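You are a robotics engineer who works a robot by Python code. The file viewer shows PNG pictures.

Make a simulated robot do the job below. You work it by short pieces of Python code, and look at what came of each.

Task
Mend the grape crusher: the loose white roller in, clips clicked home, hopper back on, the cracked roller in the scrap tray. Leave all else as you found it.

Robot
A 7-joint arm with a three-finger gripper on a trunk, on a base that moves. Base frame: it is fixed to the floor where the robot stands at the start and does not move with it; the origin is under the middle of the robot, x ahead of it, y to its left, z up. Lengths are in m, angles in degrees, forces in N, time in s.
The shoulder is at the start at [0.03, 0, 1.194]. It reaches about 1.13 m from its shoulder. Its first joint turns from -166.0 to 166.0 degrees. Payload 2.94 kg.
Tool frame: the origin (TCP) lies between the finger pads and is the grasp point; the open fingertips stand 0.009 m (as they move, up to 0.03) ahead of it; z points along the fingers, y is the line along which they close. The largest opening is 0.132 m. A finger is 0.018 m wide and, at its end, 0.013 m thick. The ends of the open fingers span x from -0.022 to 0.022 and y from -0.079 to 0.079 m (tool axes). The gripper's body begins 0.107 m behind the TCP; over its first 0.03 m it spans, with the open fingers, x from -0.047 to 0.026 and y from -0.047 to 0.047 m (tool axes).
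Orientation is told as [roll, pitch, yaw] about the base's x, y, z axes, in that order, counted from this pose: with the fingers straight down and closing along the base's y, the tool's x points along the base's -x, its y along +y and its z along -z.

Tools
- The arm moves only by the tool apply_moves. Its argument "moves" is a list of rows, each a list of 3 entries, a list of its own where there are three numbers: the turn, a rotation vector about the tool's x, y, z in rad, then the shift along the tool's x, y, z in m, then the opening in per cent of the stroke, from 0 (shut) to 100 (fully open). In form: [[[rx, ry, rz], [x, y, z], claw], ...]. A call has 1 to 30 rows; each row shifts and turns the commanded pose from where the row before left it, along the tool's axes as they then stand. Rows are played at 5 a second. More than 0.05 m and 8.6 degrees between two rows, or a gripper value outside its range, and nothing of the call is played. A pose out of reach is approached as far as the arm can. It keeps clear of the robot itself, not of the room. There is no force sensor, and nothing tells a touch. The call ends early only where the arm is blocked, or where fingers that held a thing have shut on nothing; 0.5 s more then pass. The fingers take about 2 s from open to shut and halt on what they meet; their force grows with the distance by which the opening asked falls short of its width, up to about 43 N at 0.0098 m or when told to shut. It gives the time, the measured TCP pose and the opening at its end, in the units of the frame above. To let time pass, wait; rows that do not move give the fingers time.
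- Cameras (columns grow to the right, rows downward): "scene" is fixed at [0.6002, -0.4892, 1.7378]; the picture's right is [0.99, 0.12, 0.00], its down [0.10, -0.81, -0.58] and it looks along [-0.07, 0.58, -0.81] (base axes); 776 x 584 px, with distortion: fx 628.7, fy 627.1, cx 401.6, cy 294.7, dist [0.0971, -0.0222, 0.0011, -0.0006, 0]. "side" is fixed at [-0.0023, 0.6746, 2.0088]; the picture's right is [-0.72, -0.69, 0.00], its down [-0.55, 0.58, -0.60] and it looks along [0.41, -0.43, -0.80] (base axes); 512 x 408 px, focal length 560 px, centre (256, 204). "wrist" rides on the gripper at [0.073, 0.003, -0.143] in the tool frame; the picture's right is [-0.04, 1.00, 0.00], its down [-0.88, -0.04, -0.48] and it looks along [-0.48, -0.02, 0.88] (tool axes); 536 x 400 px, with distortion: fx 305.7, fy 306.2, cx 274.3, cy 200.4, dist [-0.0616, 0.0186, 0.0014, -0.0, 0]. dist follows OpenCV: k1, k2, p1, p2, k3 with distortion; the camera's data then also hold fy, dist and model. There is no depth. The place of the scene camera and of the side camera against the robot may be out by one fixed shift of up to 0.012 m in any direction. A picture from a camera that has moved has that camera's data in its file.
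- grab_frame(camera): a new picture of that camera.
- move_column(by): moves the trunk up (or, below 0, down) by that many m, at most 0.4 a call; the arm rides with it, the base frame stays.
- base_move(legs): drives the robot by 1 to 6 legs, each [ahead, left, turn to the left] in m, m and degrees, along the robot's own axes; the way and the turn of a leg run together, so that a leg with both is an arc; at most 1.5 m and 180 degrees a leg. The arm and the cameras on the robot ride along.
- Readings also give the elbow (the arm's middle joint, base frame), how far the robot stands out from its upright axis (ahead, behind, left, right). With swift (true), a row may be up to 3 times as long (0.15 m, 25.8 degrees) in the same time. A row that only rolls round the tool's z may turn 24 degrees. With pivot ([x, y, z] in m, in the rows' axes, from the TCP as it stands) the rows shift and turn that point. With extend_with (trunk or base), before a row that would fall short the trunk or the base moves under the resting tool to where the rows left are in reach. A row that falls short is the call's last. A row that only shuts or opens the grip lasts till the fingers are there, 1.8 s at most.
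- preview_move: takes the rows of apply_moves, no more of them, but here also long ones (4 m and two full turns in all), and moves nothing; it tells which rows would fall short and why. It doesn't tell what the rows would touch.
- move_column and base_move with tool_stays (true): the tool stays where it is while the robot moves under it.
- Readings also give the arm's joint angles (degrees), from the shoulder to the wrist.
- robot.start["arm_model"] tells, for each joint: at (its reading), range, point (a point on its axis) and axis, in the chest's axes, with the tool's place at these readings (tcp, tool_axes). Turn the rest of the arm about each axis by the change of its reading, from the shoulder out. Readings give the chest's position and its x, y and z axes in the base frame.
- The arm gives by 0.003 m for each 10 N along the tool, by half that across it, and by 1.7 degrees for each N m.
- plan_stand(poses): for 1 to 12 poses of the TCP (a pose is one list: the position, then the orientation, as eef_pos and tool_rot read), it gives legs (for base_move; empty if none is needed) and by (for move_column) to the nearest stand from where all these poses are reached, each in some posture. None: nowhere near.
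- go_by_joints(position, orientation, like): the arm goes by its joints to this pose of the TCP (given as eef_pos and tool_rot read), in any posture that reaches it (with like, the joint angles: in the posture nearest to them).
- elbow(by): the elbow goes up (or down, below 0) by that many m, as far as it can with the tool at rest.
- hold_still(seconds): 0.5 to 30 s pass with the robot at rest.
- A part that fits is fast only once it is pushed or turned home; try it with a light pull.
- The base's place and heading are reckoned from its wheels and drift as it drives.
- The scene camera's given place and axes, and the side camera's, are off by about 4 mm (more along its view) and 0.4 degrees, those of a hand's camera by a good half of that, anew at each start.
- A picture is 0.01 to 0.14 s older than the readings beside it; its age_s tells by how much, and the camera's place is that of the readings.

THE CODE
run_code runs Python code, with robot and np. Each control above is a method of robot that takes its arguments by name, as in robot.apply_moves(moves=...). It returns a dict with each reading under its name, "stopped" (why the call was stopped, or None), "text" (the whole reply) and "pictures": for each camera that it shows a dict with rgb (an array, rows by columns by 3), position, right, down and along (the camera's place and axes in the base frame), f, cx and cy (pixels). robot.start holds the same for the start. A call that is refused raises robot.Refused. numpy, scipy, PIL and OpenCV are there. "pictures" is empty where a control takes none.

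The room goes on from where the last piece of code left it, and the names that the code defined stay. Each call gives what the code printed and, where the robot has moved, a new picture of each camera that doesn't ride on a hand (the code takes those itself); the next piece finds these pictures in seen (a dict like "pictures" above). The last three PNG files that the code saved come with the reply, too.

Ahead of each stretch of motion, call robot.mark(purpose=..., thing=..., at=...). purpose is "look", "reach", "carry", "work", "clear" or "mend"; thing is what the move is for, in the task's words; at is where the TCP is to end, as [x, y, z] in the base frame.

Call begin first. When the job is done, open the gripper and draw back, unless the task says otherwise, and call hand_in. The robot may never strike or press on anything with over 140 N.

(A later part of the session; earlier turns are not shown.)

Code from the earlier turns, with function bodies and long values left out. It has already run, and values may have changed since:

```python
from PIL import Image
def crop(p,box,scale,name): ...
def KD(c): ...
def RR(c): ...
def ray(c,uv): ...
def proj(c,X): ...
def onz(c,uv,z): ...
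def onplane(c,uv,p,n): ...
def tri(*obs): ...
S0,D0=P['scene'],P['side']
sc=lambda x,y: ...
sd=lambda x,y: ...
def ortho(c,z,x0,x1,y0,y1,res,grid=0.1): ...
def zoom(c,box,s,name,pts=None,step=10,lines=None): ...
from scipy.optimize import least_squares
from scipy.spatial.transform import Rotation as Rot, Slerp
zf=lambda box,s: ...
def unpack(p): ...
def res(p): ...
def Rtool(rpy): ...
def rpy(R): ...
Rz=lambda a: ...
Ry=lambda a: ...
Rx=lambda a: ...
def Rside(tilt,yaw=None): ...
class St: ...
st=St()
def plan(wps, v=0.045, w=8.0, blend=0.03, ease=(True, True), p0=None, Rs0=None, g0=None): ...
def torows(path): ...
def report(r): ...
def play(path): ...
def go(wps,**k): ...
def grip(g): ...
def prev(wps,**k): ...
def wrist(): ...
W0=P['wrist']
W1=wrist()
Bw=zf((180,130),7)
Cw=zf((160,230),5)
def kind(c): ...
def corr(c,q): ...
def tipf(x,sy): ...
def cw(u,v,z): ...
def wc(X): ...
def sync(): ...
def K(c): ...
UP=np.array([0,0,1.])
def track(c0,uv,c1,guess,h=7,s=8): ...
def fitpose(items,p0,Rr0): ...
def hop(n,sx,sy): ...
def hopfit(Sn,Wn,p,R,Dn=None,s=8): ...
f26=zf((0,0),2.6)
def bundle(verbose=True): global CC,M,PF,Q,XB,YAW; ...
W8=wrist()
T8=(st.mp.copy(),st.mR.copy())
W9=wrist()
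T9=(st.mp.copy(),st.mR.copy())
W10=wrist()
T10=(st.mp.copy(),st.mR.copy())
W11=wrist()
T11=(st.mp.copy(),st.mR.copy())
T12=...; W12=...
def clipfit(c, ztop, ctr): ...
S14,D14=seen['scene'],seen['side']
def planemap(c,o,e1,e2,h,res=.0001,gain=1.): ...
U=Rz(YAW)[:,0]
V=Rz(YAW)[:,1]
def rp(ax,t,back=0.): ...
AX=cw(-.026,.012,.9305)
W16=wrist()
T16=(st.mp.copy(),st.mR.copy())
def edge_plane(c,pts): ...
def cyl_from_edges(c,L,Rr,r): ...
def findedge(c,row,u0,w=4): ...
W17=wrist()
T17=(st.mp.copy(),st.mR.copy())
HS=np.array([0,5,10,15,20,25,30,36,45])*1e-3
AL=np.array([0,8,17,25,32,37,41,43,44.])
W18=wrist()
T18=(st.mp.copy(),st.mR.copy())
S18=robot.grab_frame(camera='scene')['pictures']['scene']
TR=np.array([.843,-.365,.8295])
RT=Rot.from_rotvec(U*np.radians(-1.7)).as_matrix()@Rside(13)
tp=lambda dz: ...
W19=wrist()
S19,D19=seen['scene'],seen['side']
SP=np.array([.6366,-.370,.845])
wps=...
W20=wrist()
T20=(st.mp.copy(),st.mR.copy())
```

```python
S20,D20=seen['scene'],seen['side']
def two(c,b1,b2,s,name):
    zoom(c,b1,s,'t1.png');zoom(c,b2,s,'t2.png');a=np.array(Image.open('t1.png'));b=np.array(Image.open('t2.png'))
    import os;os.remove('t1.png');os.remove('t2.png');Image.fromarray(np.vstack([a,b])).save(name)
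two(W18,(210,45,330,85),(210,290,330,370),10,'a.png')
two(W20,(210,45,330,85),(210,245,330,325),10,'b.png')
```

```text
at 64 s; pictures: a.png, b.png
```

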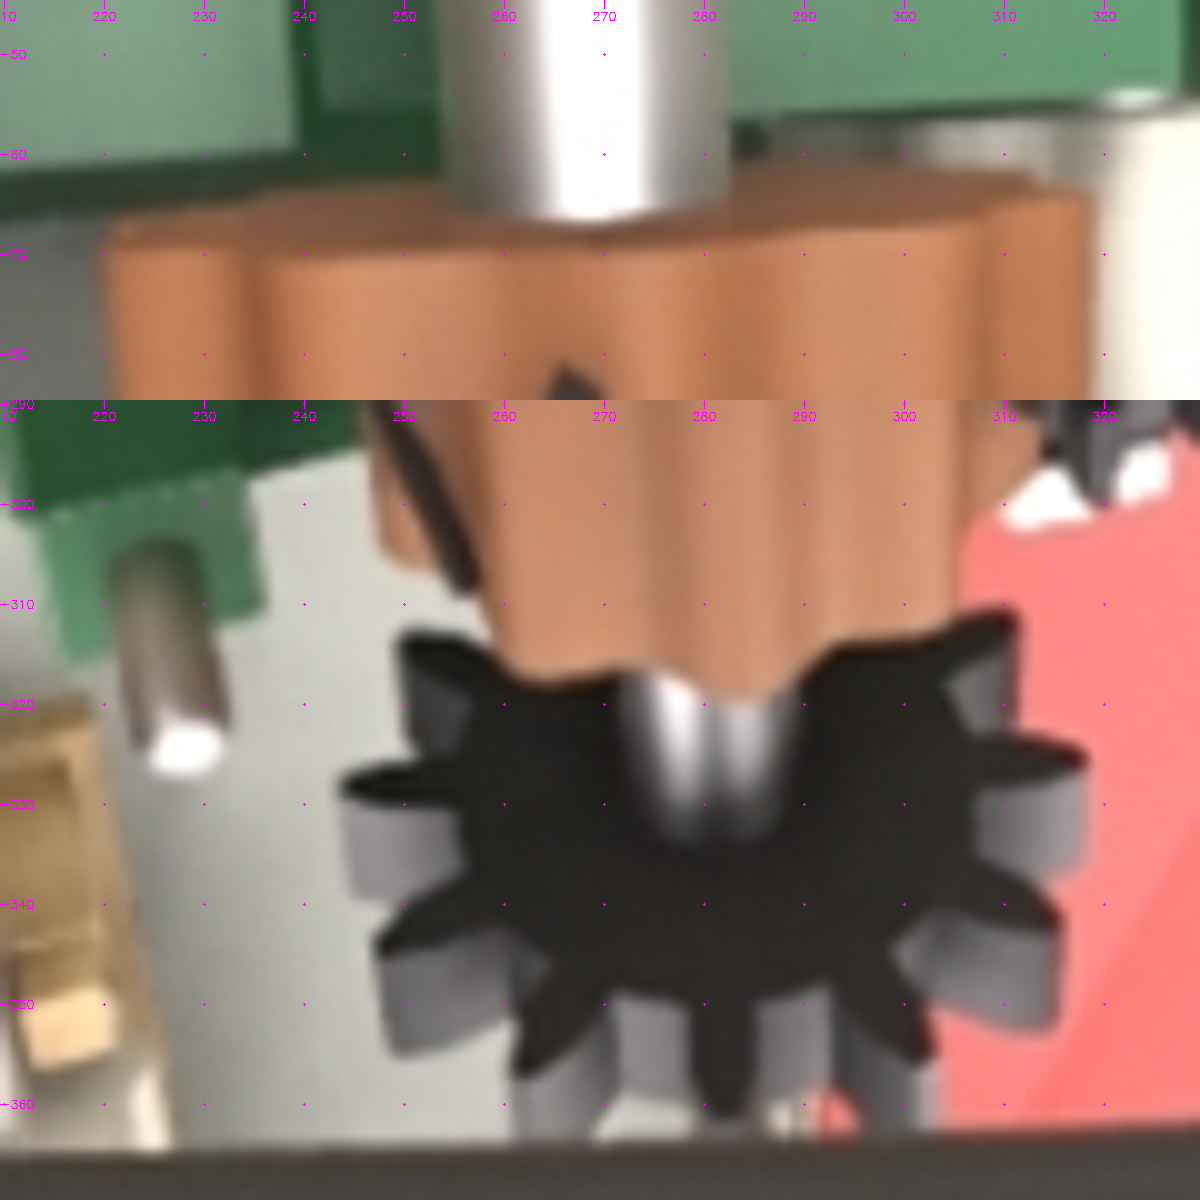

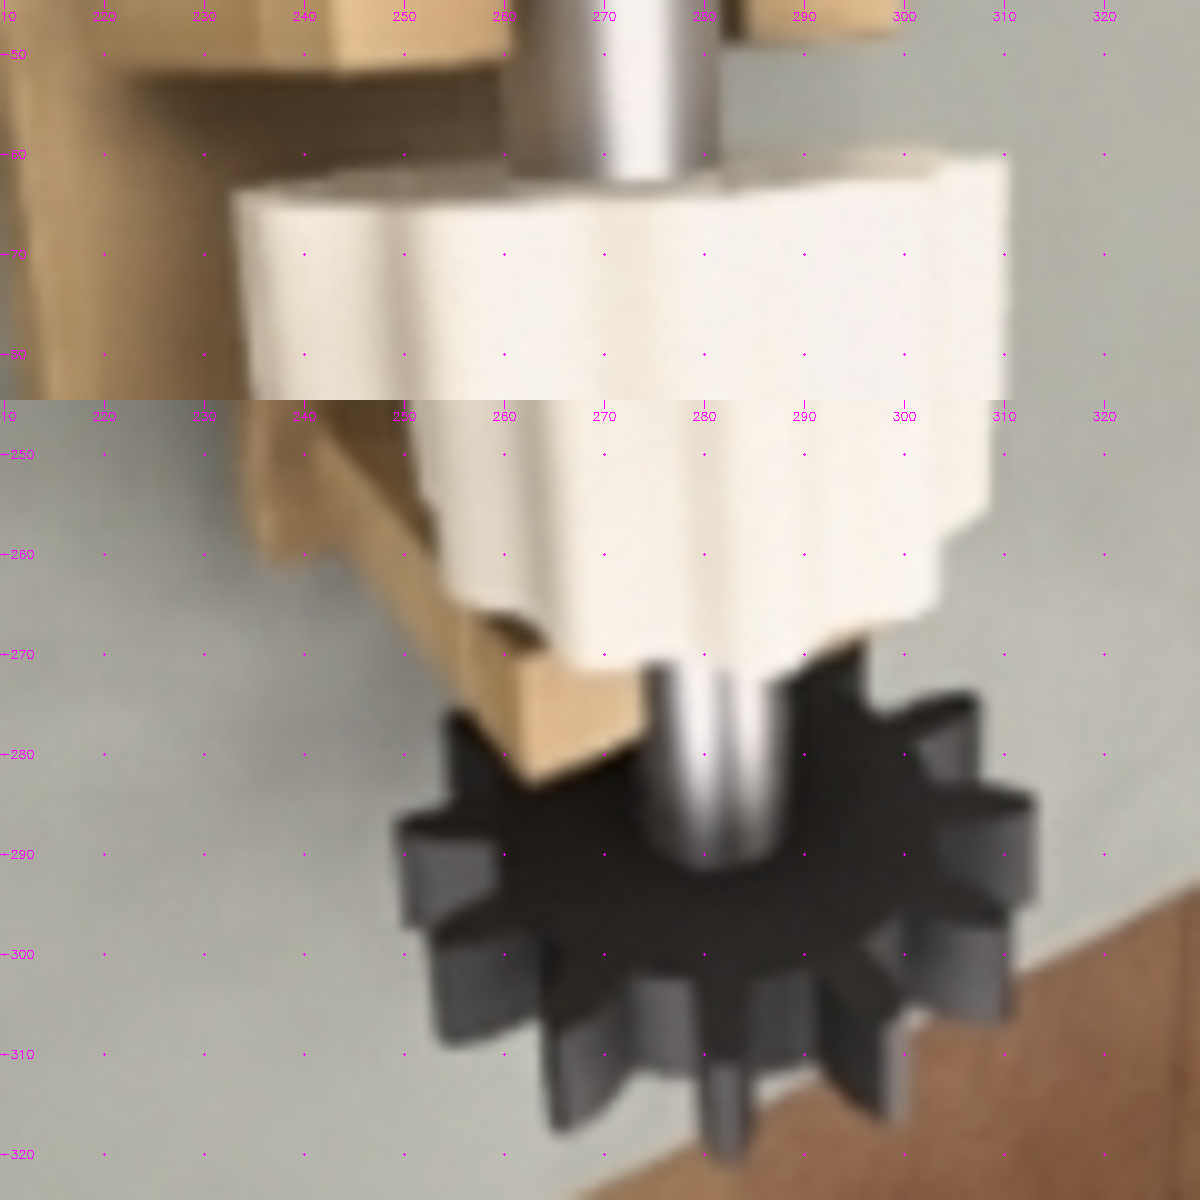

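```python
g18=[zf((210,290),10)(x,y-400) for x,y in[(400,637),(340,790),(376,948),(517,1073),(724,1116),(930,1060),(1063,922),(1088,760),(1016,612)]]
g20=[zf((210,245),10)(x,y-400) for x,y in[(447,715),(394,826),(429,940),(550,1030),(725,1060),(893,1014),(1010,914),(1037,800),(977,697)]]
angs=np.radians(np.arange(-120,121,30))
def rollpts(x,y,z,ph,r,Lb,dy,dz):
    g=np.stack([np.full(9,x),y+r*np.sin(angs+ph),z-r*np.cos(angs+ph)],1)
    return np.vstack([g,[x+Lb,y+dy,z+dz-.006]])
def toolproj(W,T,X): return proj(K(W),T[0]+np.array(X)@T[1].T)
s=least_squares(lambda p:(toolproj(W18,T18,rollpts(p[0],p[1],.0176,p[2],p[3],p[4],p[5],0))-np.array(g18+[(268.0,66.2)])).ravel(),[-.125,0,0,.03,.185,0],x_scale=.01)
print('old: x,y,ph,r,Lb,dy',s.x,np.degrees(s.x[2]),np.abs(s.fun).max());OLD=s.x
dz=-(T20[1][2,0]/T20[1][2,2])*OLD[4]*.75;print(dz)
s=least_squares(lambda p:(toolproj(W20,T20,rollpts(p[0],p[1],p[2],p[3],OLD[3],OLD[4],p[4],dz))-np.array(g20+[(270.7,62.6)])).ravel(),[-.125,0,.07,0,0],x_scale=.01)
print('new: x,y,z,ph,dy',s.x,np.degrees(s.x[3]),np.abs(s.fun).max())
Pg=T20[0]+T20[1]@s.x[:3];Pe=T20[0]+T20[1]@(s.x[:3]+[OLD[4],s.x[4],dz]);a=(Pe-Pg)/np.linalg.norm(Pe-Pg)
print(Pg,Pe,a,np.degrees(np.arctan2(-a[0],a[1])));SP2=Pg-a*OLD[0];print(SP2,SP)
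```

```text
old: x,y,ph,r,Lb,dy [-0.1248  0.0008  0.0088  0.0292  0.1869 -0.0001] 0.5033478008284846 0.379270678354942
0.0011308918694707014
new: x,y,z,ph,dy [-0.126   0.0019  0.0641  0.0054 -0.0002] 0.31203006310171677 0.7475980533352526
[ 0.64   -0.4967  0.8469] [ 0.6348 -0.3099  0.8471] [-0.0278  0.9996  0.0011] 1.591526346904643
[ 0.6366 -0.3719  0.8471] [ 0.6366 -0.37    0.845 ]
at 64 s; pictures: none, as the robot has not moved
```

```python
sync();SP=np.array([.6366,-.3718,.8468])
robot.mark(purpose='reach',thing='white roller',at=rp(SP,30)[0].tolist())
go([(*rp(SP,30),48)],v=.02)
print(st.mR.T@(SP-st.mp))
grip(0)
W21=wrist(); zoom(W21,(0,0,536,400),2,'a.png',step=20);T21=(st.mp.copy(),st.mR.copy())
two(W21,(210,45,330,85),(210,290,330,370),10,'b.png')
```

```text
t 65.0 pos [0.6294, -0.3703, 0.863] err mm [1.8 1.7 0.6] rot err [-0.5   0.09  0.23] open 0.0636 stop None J [38.9, 14.9, 73.5, 49.3, 47.2, 26.0, 9.0]
[-0.0016 -0.0019  0.0176]
t 66.4 pos [0.6289, -0.3708, 0.8635] err mm [1.3 1.2 1.1] rot err [-0.19 -0.21  0.13] open 0.0483 stop None J [39.1, 14.7, 73.9, 49.0, 48.0, 26.2, 8.2]
at 66 s; pictures: scene, side, a.png, b.png
```

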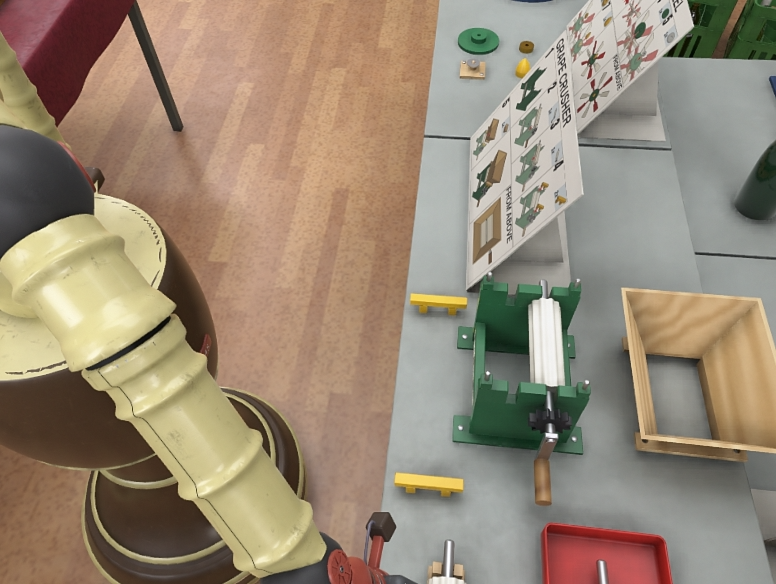

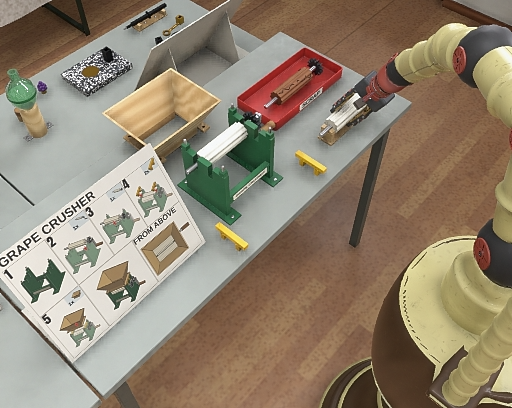

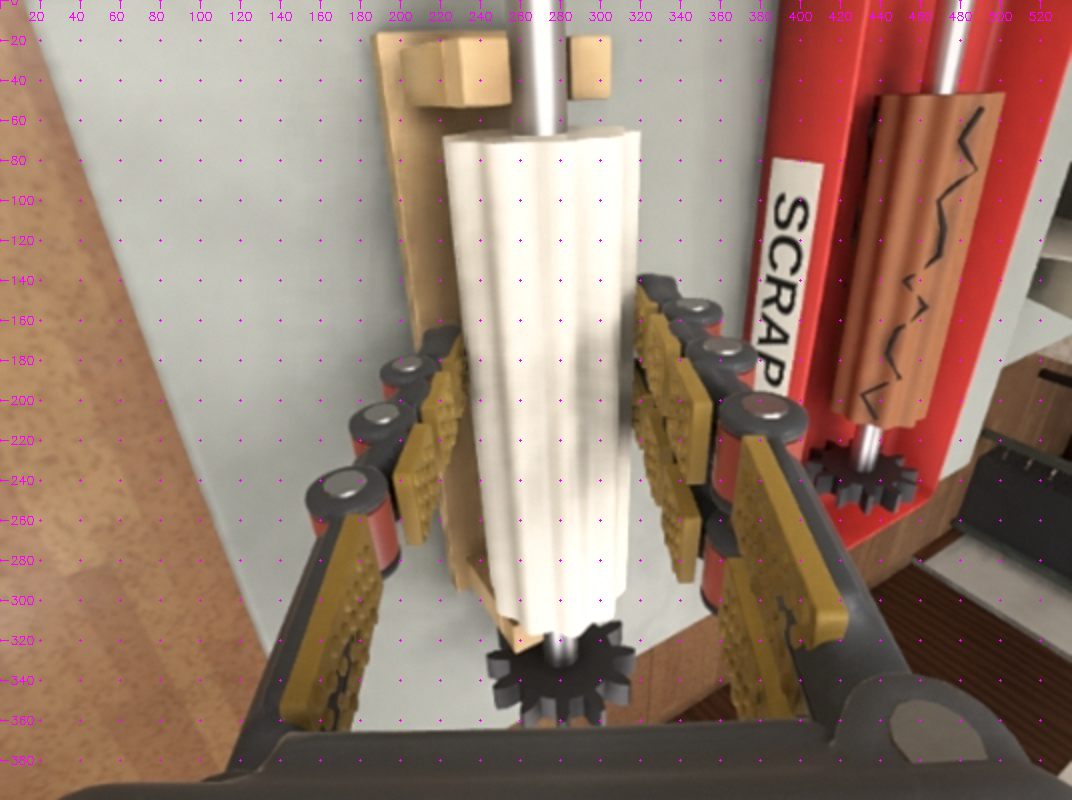

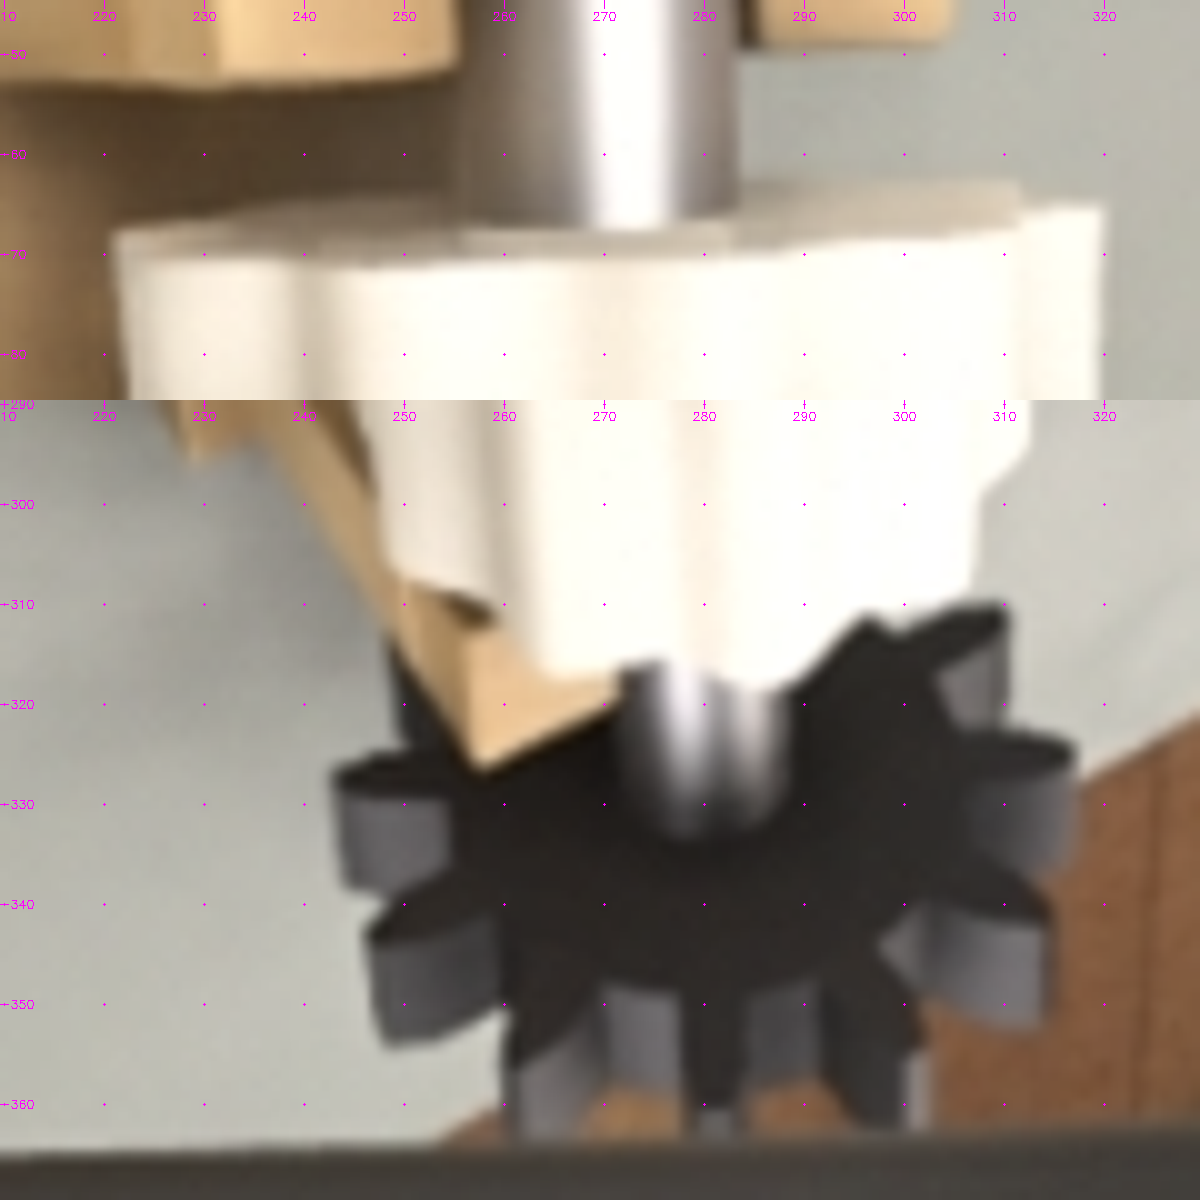

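```python
sync()
robot.mark(purpose='carry',thing='white roller',at=T17[0].tolist())
wps=[(st.p+UP*.02,None,None,.012),(st.p+UP*.11,None,None),(*rp(np.array([.675,-.24,1.055]),20),None),(*rp(AX+UP*.125,16),None),(*rp(AX+UP*.09,16),None,.02)]
prev(wps,blend=.04);go(wps,blend=.04)
W22=wrist(); zoom(W22,(0,0,536,400),2.6,'a.png',step=20);T22=(st.mp.copy(),st.mR.copy())
two(W22,(210,45,330,85),(210,290,330,370),10,'b.png')
S22=robot.grab_frame(camera='scene')['pictures']['scene'];zoom(S22,(460,255,610,445),6,'c.png')
```

```text
17 rows
every row is in reach
t 71.0 pos [0.6939, 0.0183, 1.0354] err mm [-1.  -1.  -2.4] rot err [-0.11  0.2  -0.17] open 0.0483 stop None J [-1.5, 3.5, 53.8, 68.2, 0.0, 38.4, 90.1]
at 71 s; pictures: scene, side, a.png, b.png, c.png
```

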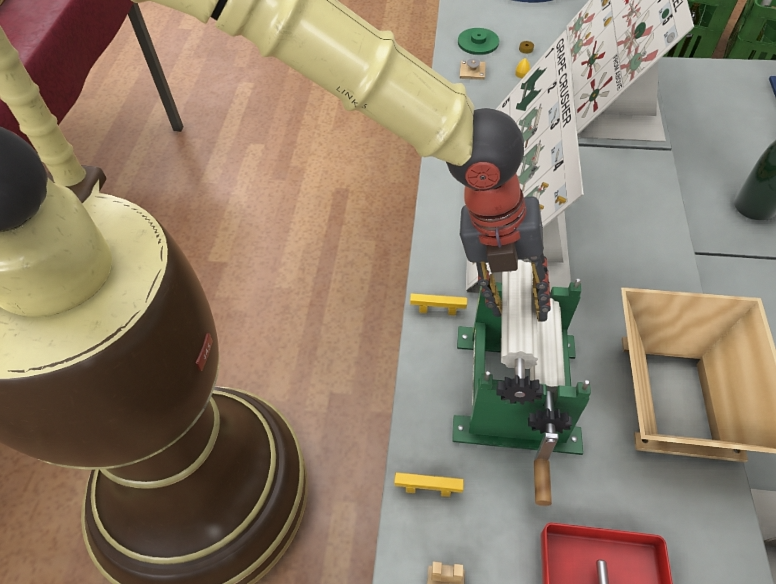

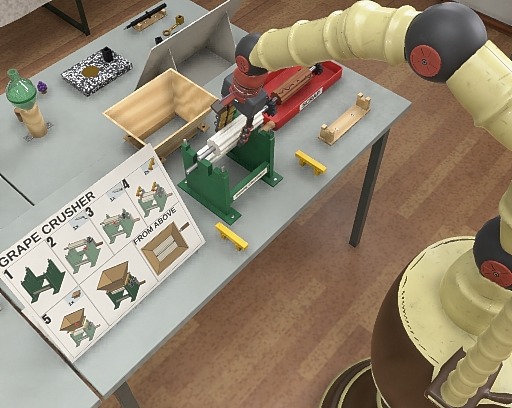

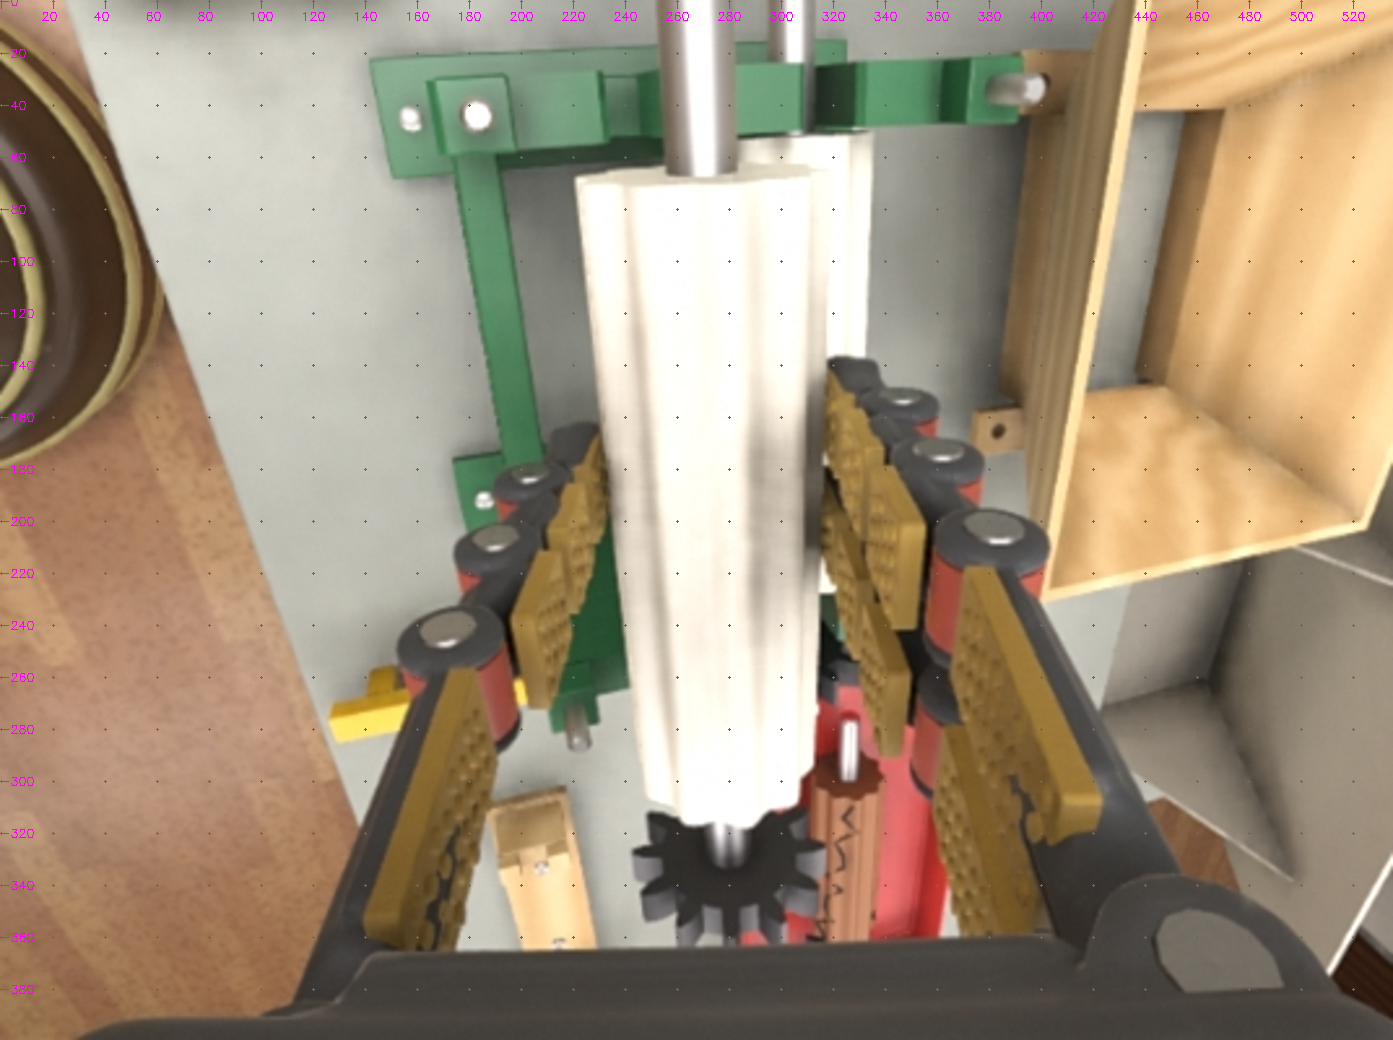

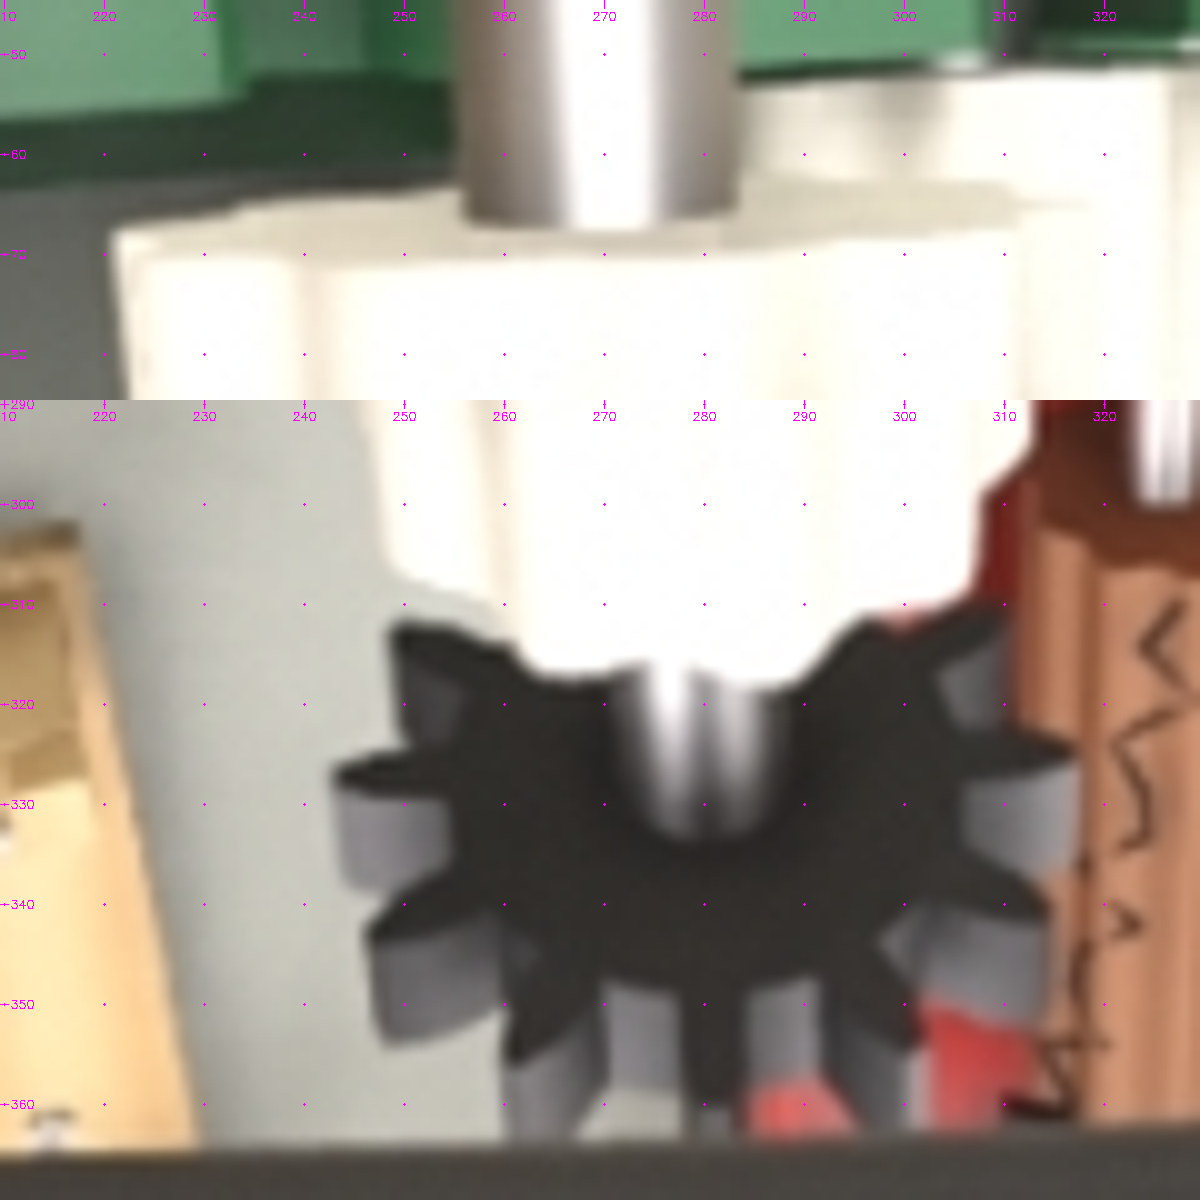

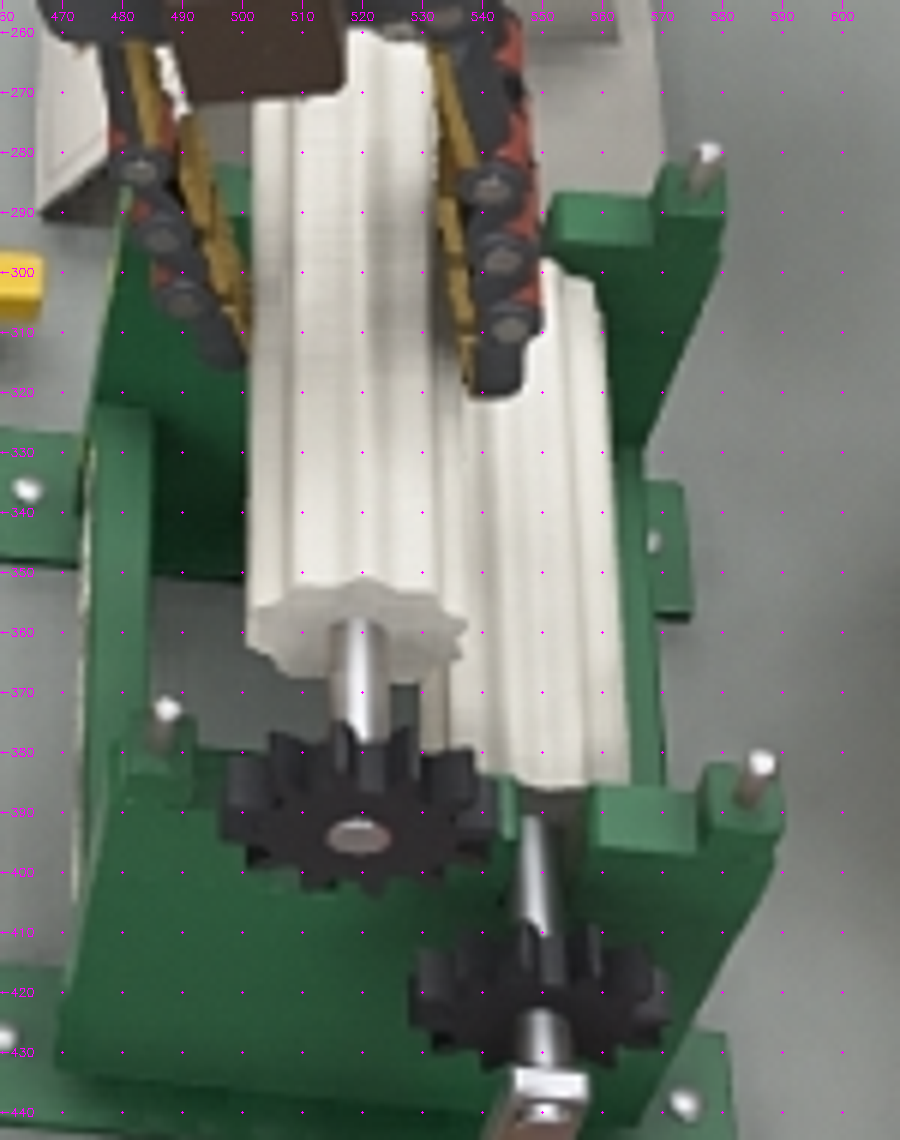

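```python
g22=[zf((210,290),10)(x,y-400) for x,y in[(392,628),(332,778),(366,936),(507,1062),(714,1105),(920,1047),(1053,912),(1079,750),(1006,603)]]
# fixed hand-camera pose in the tool frame
Ws=[(W8,T8),(W9,T9),(W10,T10),(W11,T11),(W12,T12),(W16,T16),(W17,T17),(W18,T18),(W20,T20),(W22,T22)]
CT=dict(K(W22));CT['position']=np.mean([T[1].T@(K(W)['position']-T[0]) for W,T in Ws],0)
print(np.std([T[1].T@(K(W)['position']-T[0]) for W,T in Ws],0))
for k in('right','down','along'):CT[k]=np.mean([T[1].T@K(W)[k] for W,T in Ws],0)
def locate(T,items,sp=.001,sr=.004):
    def res(x):
        R=Rot.from_rotvec(x[3:]).as_matrix()@T[1];p=T[0]+x[:3]
        return np.r_[np.concatenate([(proj(CT,R.T@(X-p))[0]-uv)/.5 for X,uv in items]),x[:3]/sp,x[3:]/sr]
    s=least_squares(res,np.zeros(6),x_scale=.01);print('locate d',np.round(s.x[:3]*1e3,1),np.round(np.degrees(s.x[3:]),2),'res',np.round(np.abs(s.fun).max(),1))
    return T[0]+s.x[:3],Rot.from_rotvec(s.x[3:]).as_matrix()@T[1]
s=least_squares(lambda p:(proj(CT,rollpts(p[0],p[1],p[2],p[3],OLD[3],OLD[4],p[4],.0176-p[2]))-np.array(g22+[(269.2,67.3)])).ravel(),[-.125,0,.02,0,0],x_scale=.01);NEW=s.x;print(NEW)
def shaft(T,q,dy,z0):
    return [wc(T[0]+T[1]@np.array([q[0]+l,q[1]+dy*l/OLD[4],z0+(.0176-z0)*l/OLD[4]])) for l in(.027,.197)]
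pin=lambda a,b:cw(a*.065,b*.085,.9895);bolt=lambda a,b:cw(*(M['bolt']*[a,b,1]));foot=lambda a,b:cw(*(M['foot']*[a,b,1]))
L22=locate(T22,[(pin(-1,1),f26(477,116)),(pin(1,1),f26(1036,88)),(bolt(-1,1),f26(411,118)),(bolt(-1,-1),f26(485,500)),(pin(-1,-1),f26(579,742)),(foot(-1,1),f26(372,59))])
L18=locate(T18,[(pin(-1,1),f26(472,125)),(pin(1,1),f26(1132,92)),(bolt(-1,1),f26(398,123)),(pin(-1,-1),f26(594,842)),(foot(-1,1),f26(354,56))])
print('old seated',shaft(T17,OLD,OLD[5],.0176));print('old lifted',shaft(T18,OLD,OLD[5],.0176),shaft(L18,OLD,OLD[5],.0176))
print('new',shaft(T22,NEW,NEW[4],NEW[2]),shaft(L22,NEW,NEW[4],NEW[2]))
print('gear end by scene',wc(onz(K(S22),zf((460,255),6)(358,837),1.016)),wc(onz(K(S18),zf((460,255),5)(285,751),.9815)),wc(M['gearN']))
```

```text
[0.001  0.0004 0.0007]
[-0.1253 -0.0006  0.0196  0.0081  0.0013]
locate d [0.1 0.5 0.1] [-0.    0.11  0.09] res 1.5
locate d [0.2 0.9 0.2] [-0.   -0.07 -0.01] res 1.2
old seated [array([-0.0258, -0.0847,  0.9315]), array([-0.0254,  0.0853,  0.9311])]
old lifted [array([-0.0254, -0.086 ,  0.9832]), array([-0.025 ,  0.084 ,  0.9829])] [array([-0.0252, -0.0852,  0.9834]), array([-0.0247,  0.0848,  0.983 ])]
new [array([-0.0274, -0.0874,  1.0169]), array([-0.0263,  0.0826,  1.0186])] [array([-0.0272, -0.0868,  1.017 ]), array([-0.0264,  0.0832,  1.0187])]
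gear end by scene [-0.0275 -0.1259  1.016 ] [-0.0259 -0.124   0.9815] [-0.0259 -0.1245  0.9297]
at 71 s; pictures: none, as the robot has not moved
```

```python
dAX=U*.0013+V*.0018
dR=Rot.from_rotvec(np.radians(UP*.3-U*.35)).as_matrix()
def rp2(h,t): R=dR@Rside(t); return AX+dAX+UP*h-R[:,2]*.018,R
go([(*rp2(.043,16),None,.015)])
W23=wrist(); zoom(W23,(0,0,536,400),2.6,'a.png',step=20);T23=(st.mp.copy(),st.mR.copy())
S23=robot.grab_frame(camera='scene')['pictures']['scene'];zoom(K(S23),(475,350,595,445),10,'b.png')
D23=robot.grab_frame(camera='side')['pictures']['side'];zoom(D23,(180,135,240,190),16,'c.png')
print(shaft(T23,NEW,NEW[4],NEW[2]))
```

```text
t 72.3 pos [0.6957, 0.0203, 0.9884] err mm [-0.4 -1.  -2.4] rot err [-0.15  0.09 -0.47] open 0.0483 stop None J [-1.8, 6.8, 55.5, 67.6, -0.9, 34.0, 91.0]
[array([-0.0256, -0.0855,  0.9706]), array([-0.0244,  0.0845,  0.9711])]
at 72 s; pictures: scene, side, a.png, b.png, c.png
```

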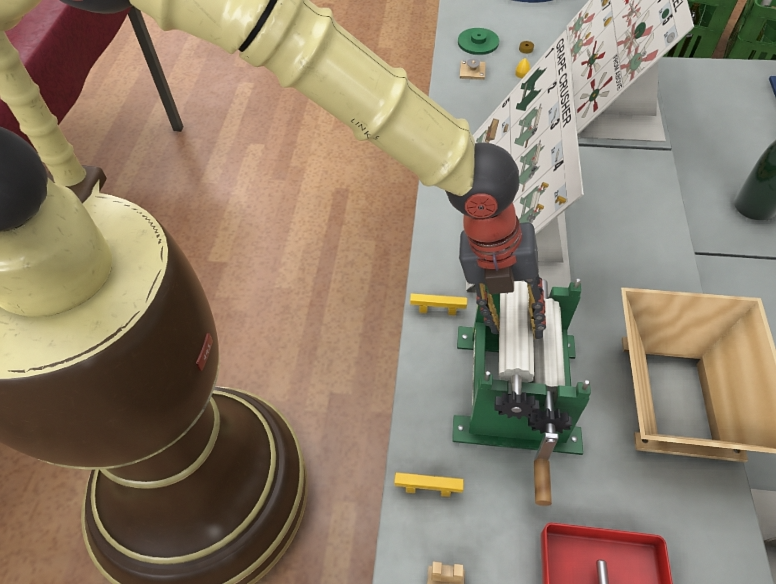

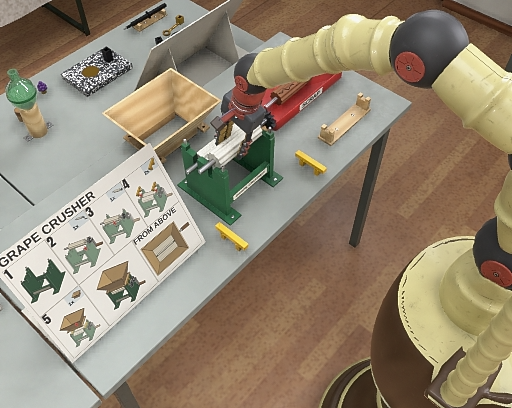

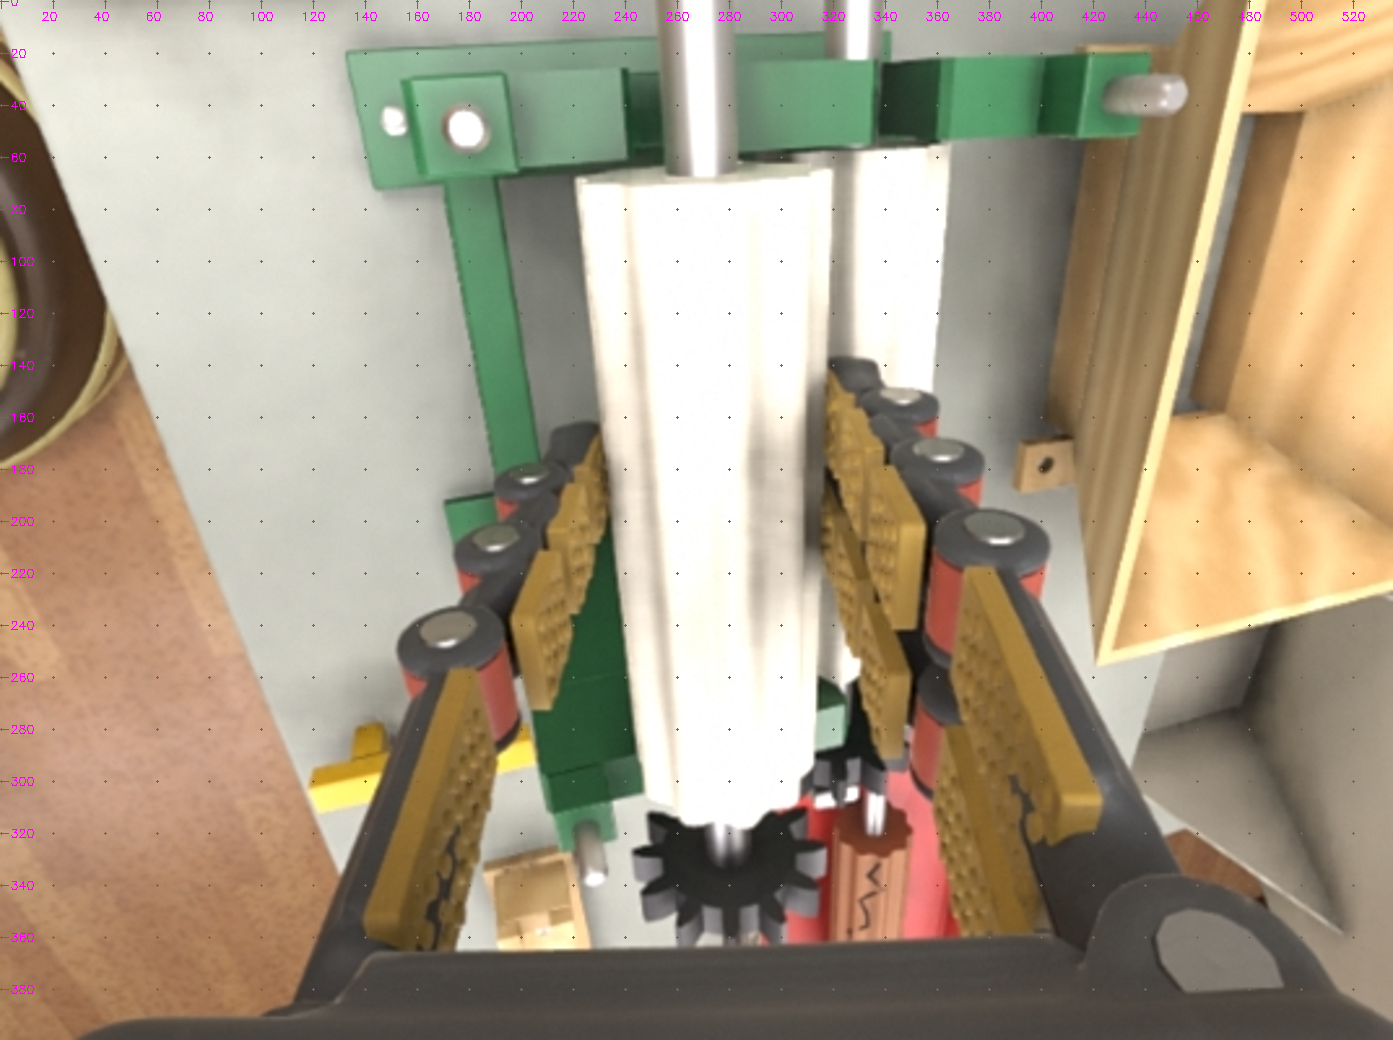

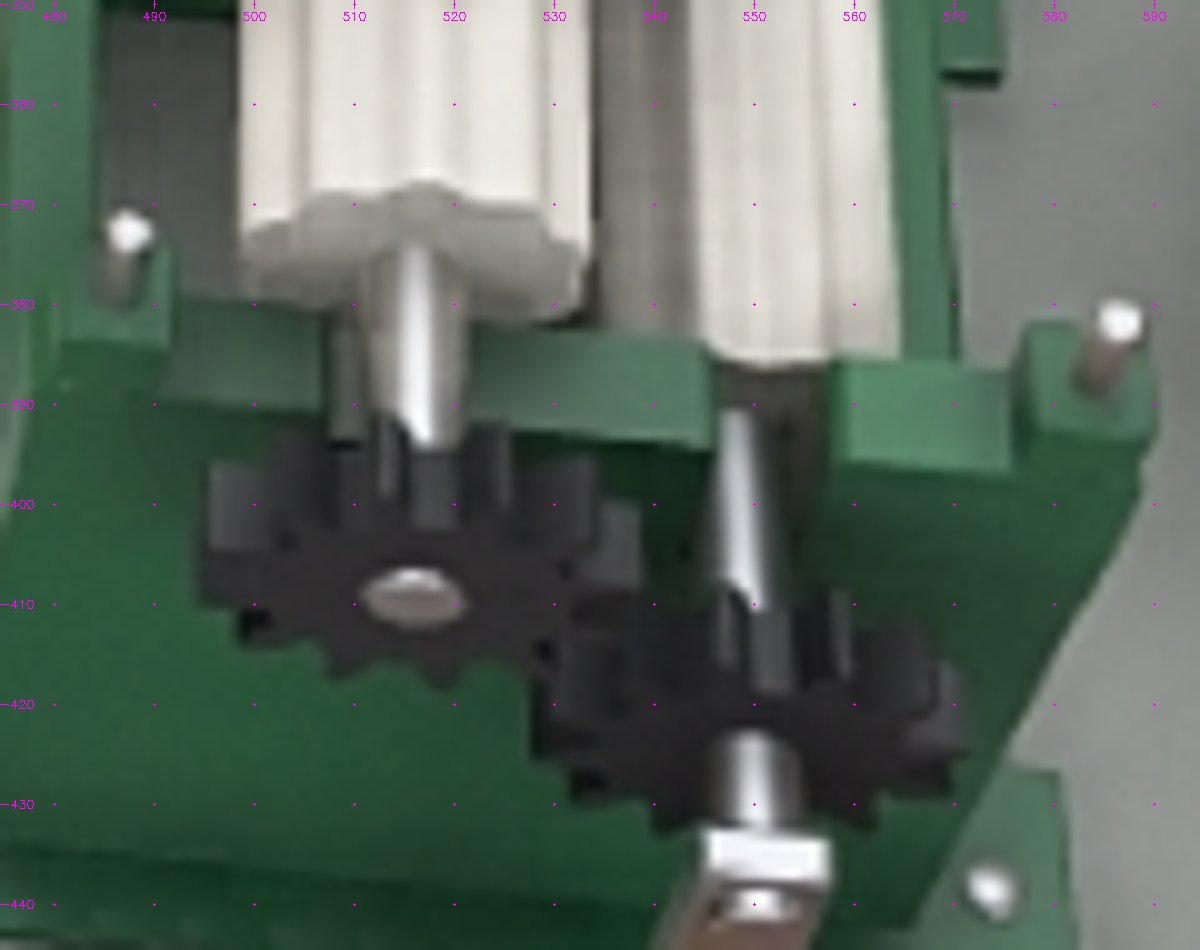

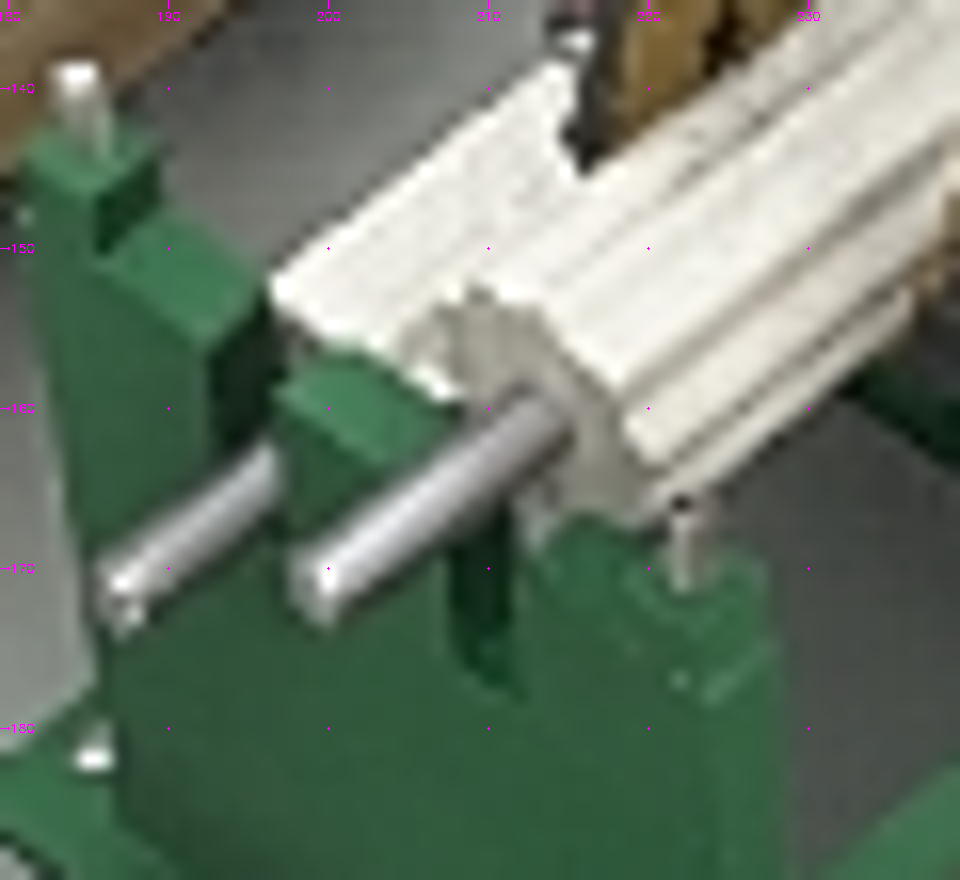

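```python
L23=locate(T23,[(pin(-1,1),f26(465,129)),(pin(1,1),f26(1172,93)),(bolt(-1,1),f26(395,121)),(pin(-1,-1),f26(595,877)),(foot(-1,1),f26(348,52))])
print(shaft(L23,NEW,NEW[4],NEW[2]))
c_=zf((475,350),10)
print('gear end',wc(onplane(K(S23),c_(414,600),cw(0,-.1245,0),V)),wc(onz(K(S23),c_(414,600),.970)))
print('shaft',[wc(onz(K(S23),c_(*q),.970)) for q in[(366,350),(468,350)]])
a_=zf((460,265),7)
print('slot -y',[wc(onz(K(S19),a_(*q),.9605)) for q in[(334,815),(332,883),(422,820),(421,892)]])
print('slot +y',[wc(onz(K(S19),a_(*q),.9605)) for q in[(333,128),(332,186),(411,134),(410,192)]])
```

```text
locate d [0.8 0.1 0.2] [0.09 0.09 0.  ] res 1.1
[array([-0.0248, -0.0854,  0.9706]), array([-0.0236,  0.0846,  0.9715])]
gear end [-0.0249 -0.1245  0.9685] [-0.0251 -0.1252  0.97  ]
shaft [array([-0.0311, -0.0888,  0.97  ]), array([-0.0173, -0.0874,  0.97  ])]
slot -y [array([-0.035 , -0.0787,  0.9605]), array([-0.0354, -0.0937,  0.9605]), array([-0.0178, -0.0781,  0.9605]), array([-0.0182, -0.0939,  0.9605])]
slot +y [array([-0.0348,  0.0917,  0.9605]), array([-0.035 ,  0.0758,  0.9605]), array([-0.0178,  0.0917,  0.9605]), array([-0.0182,  0.0758,  0.9605])]
at 72 s; pictures: none, as the robot has not moved
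```

```python
dAX=U*(.0013-.0018)+V*.0020
dR=Rot.from_rotvec(np.radians(UP*.6-U*.4)).as_matrix()
robot.mark(purpose='carry',thing='white roller',at=rp2(0,60)[0].tolist())
wps=[(*rp2(.040,16.5),None,.005)]+[(*rp2(h+.0015,60-a),None,.006) for h,a in zip(HS[-2::-1],AL[-2::-1])]
go(wps,w=3.5,blend=0)
W24=wrist(); zoom(W24,(0,0,536,400),2,'a.png',step=20);T24=(st.mp.copy(),st.mR.copy())
S24=robot.grab_frame(camera='scene')['pictures']['scene'];zoom(S24,(460,265,610,445),7,'b.png')
D24=robot.grab_frame(camera='side')['pictures']['side'];zoom(D24,(190,105,290,190),12,'c.png')
print(shaft(T24,NEW,NEW[4],NEW[2]))
```

```text
t 75.8 pos [0.684, 0.0193, 0.9405] err mm [ 0.3 -1.6 -0.5] rot err [-0.01  0.3  -0.17] open 0.0477 stop None J [-1.6, -10.7, 88.6, 73.8, -0.4, -31.5, 89.7]
[array([-0.0247, -0.086 ,  0.931 ]), array([-0.0269,  0.084 ,  0.9318])]
at 76 s; pictures: scene, side, a.png, b.png, c.png
```

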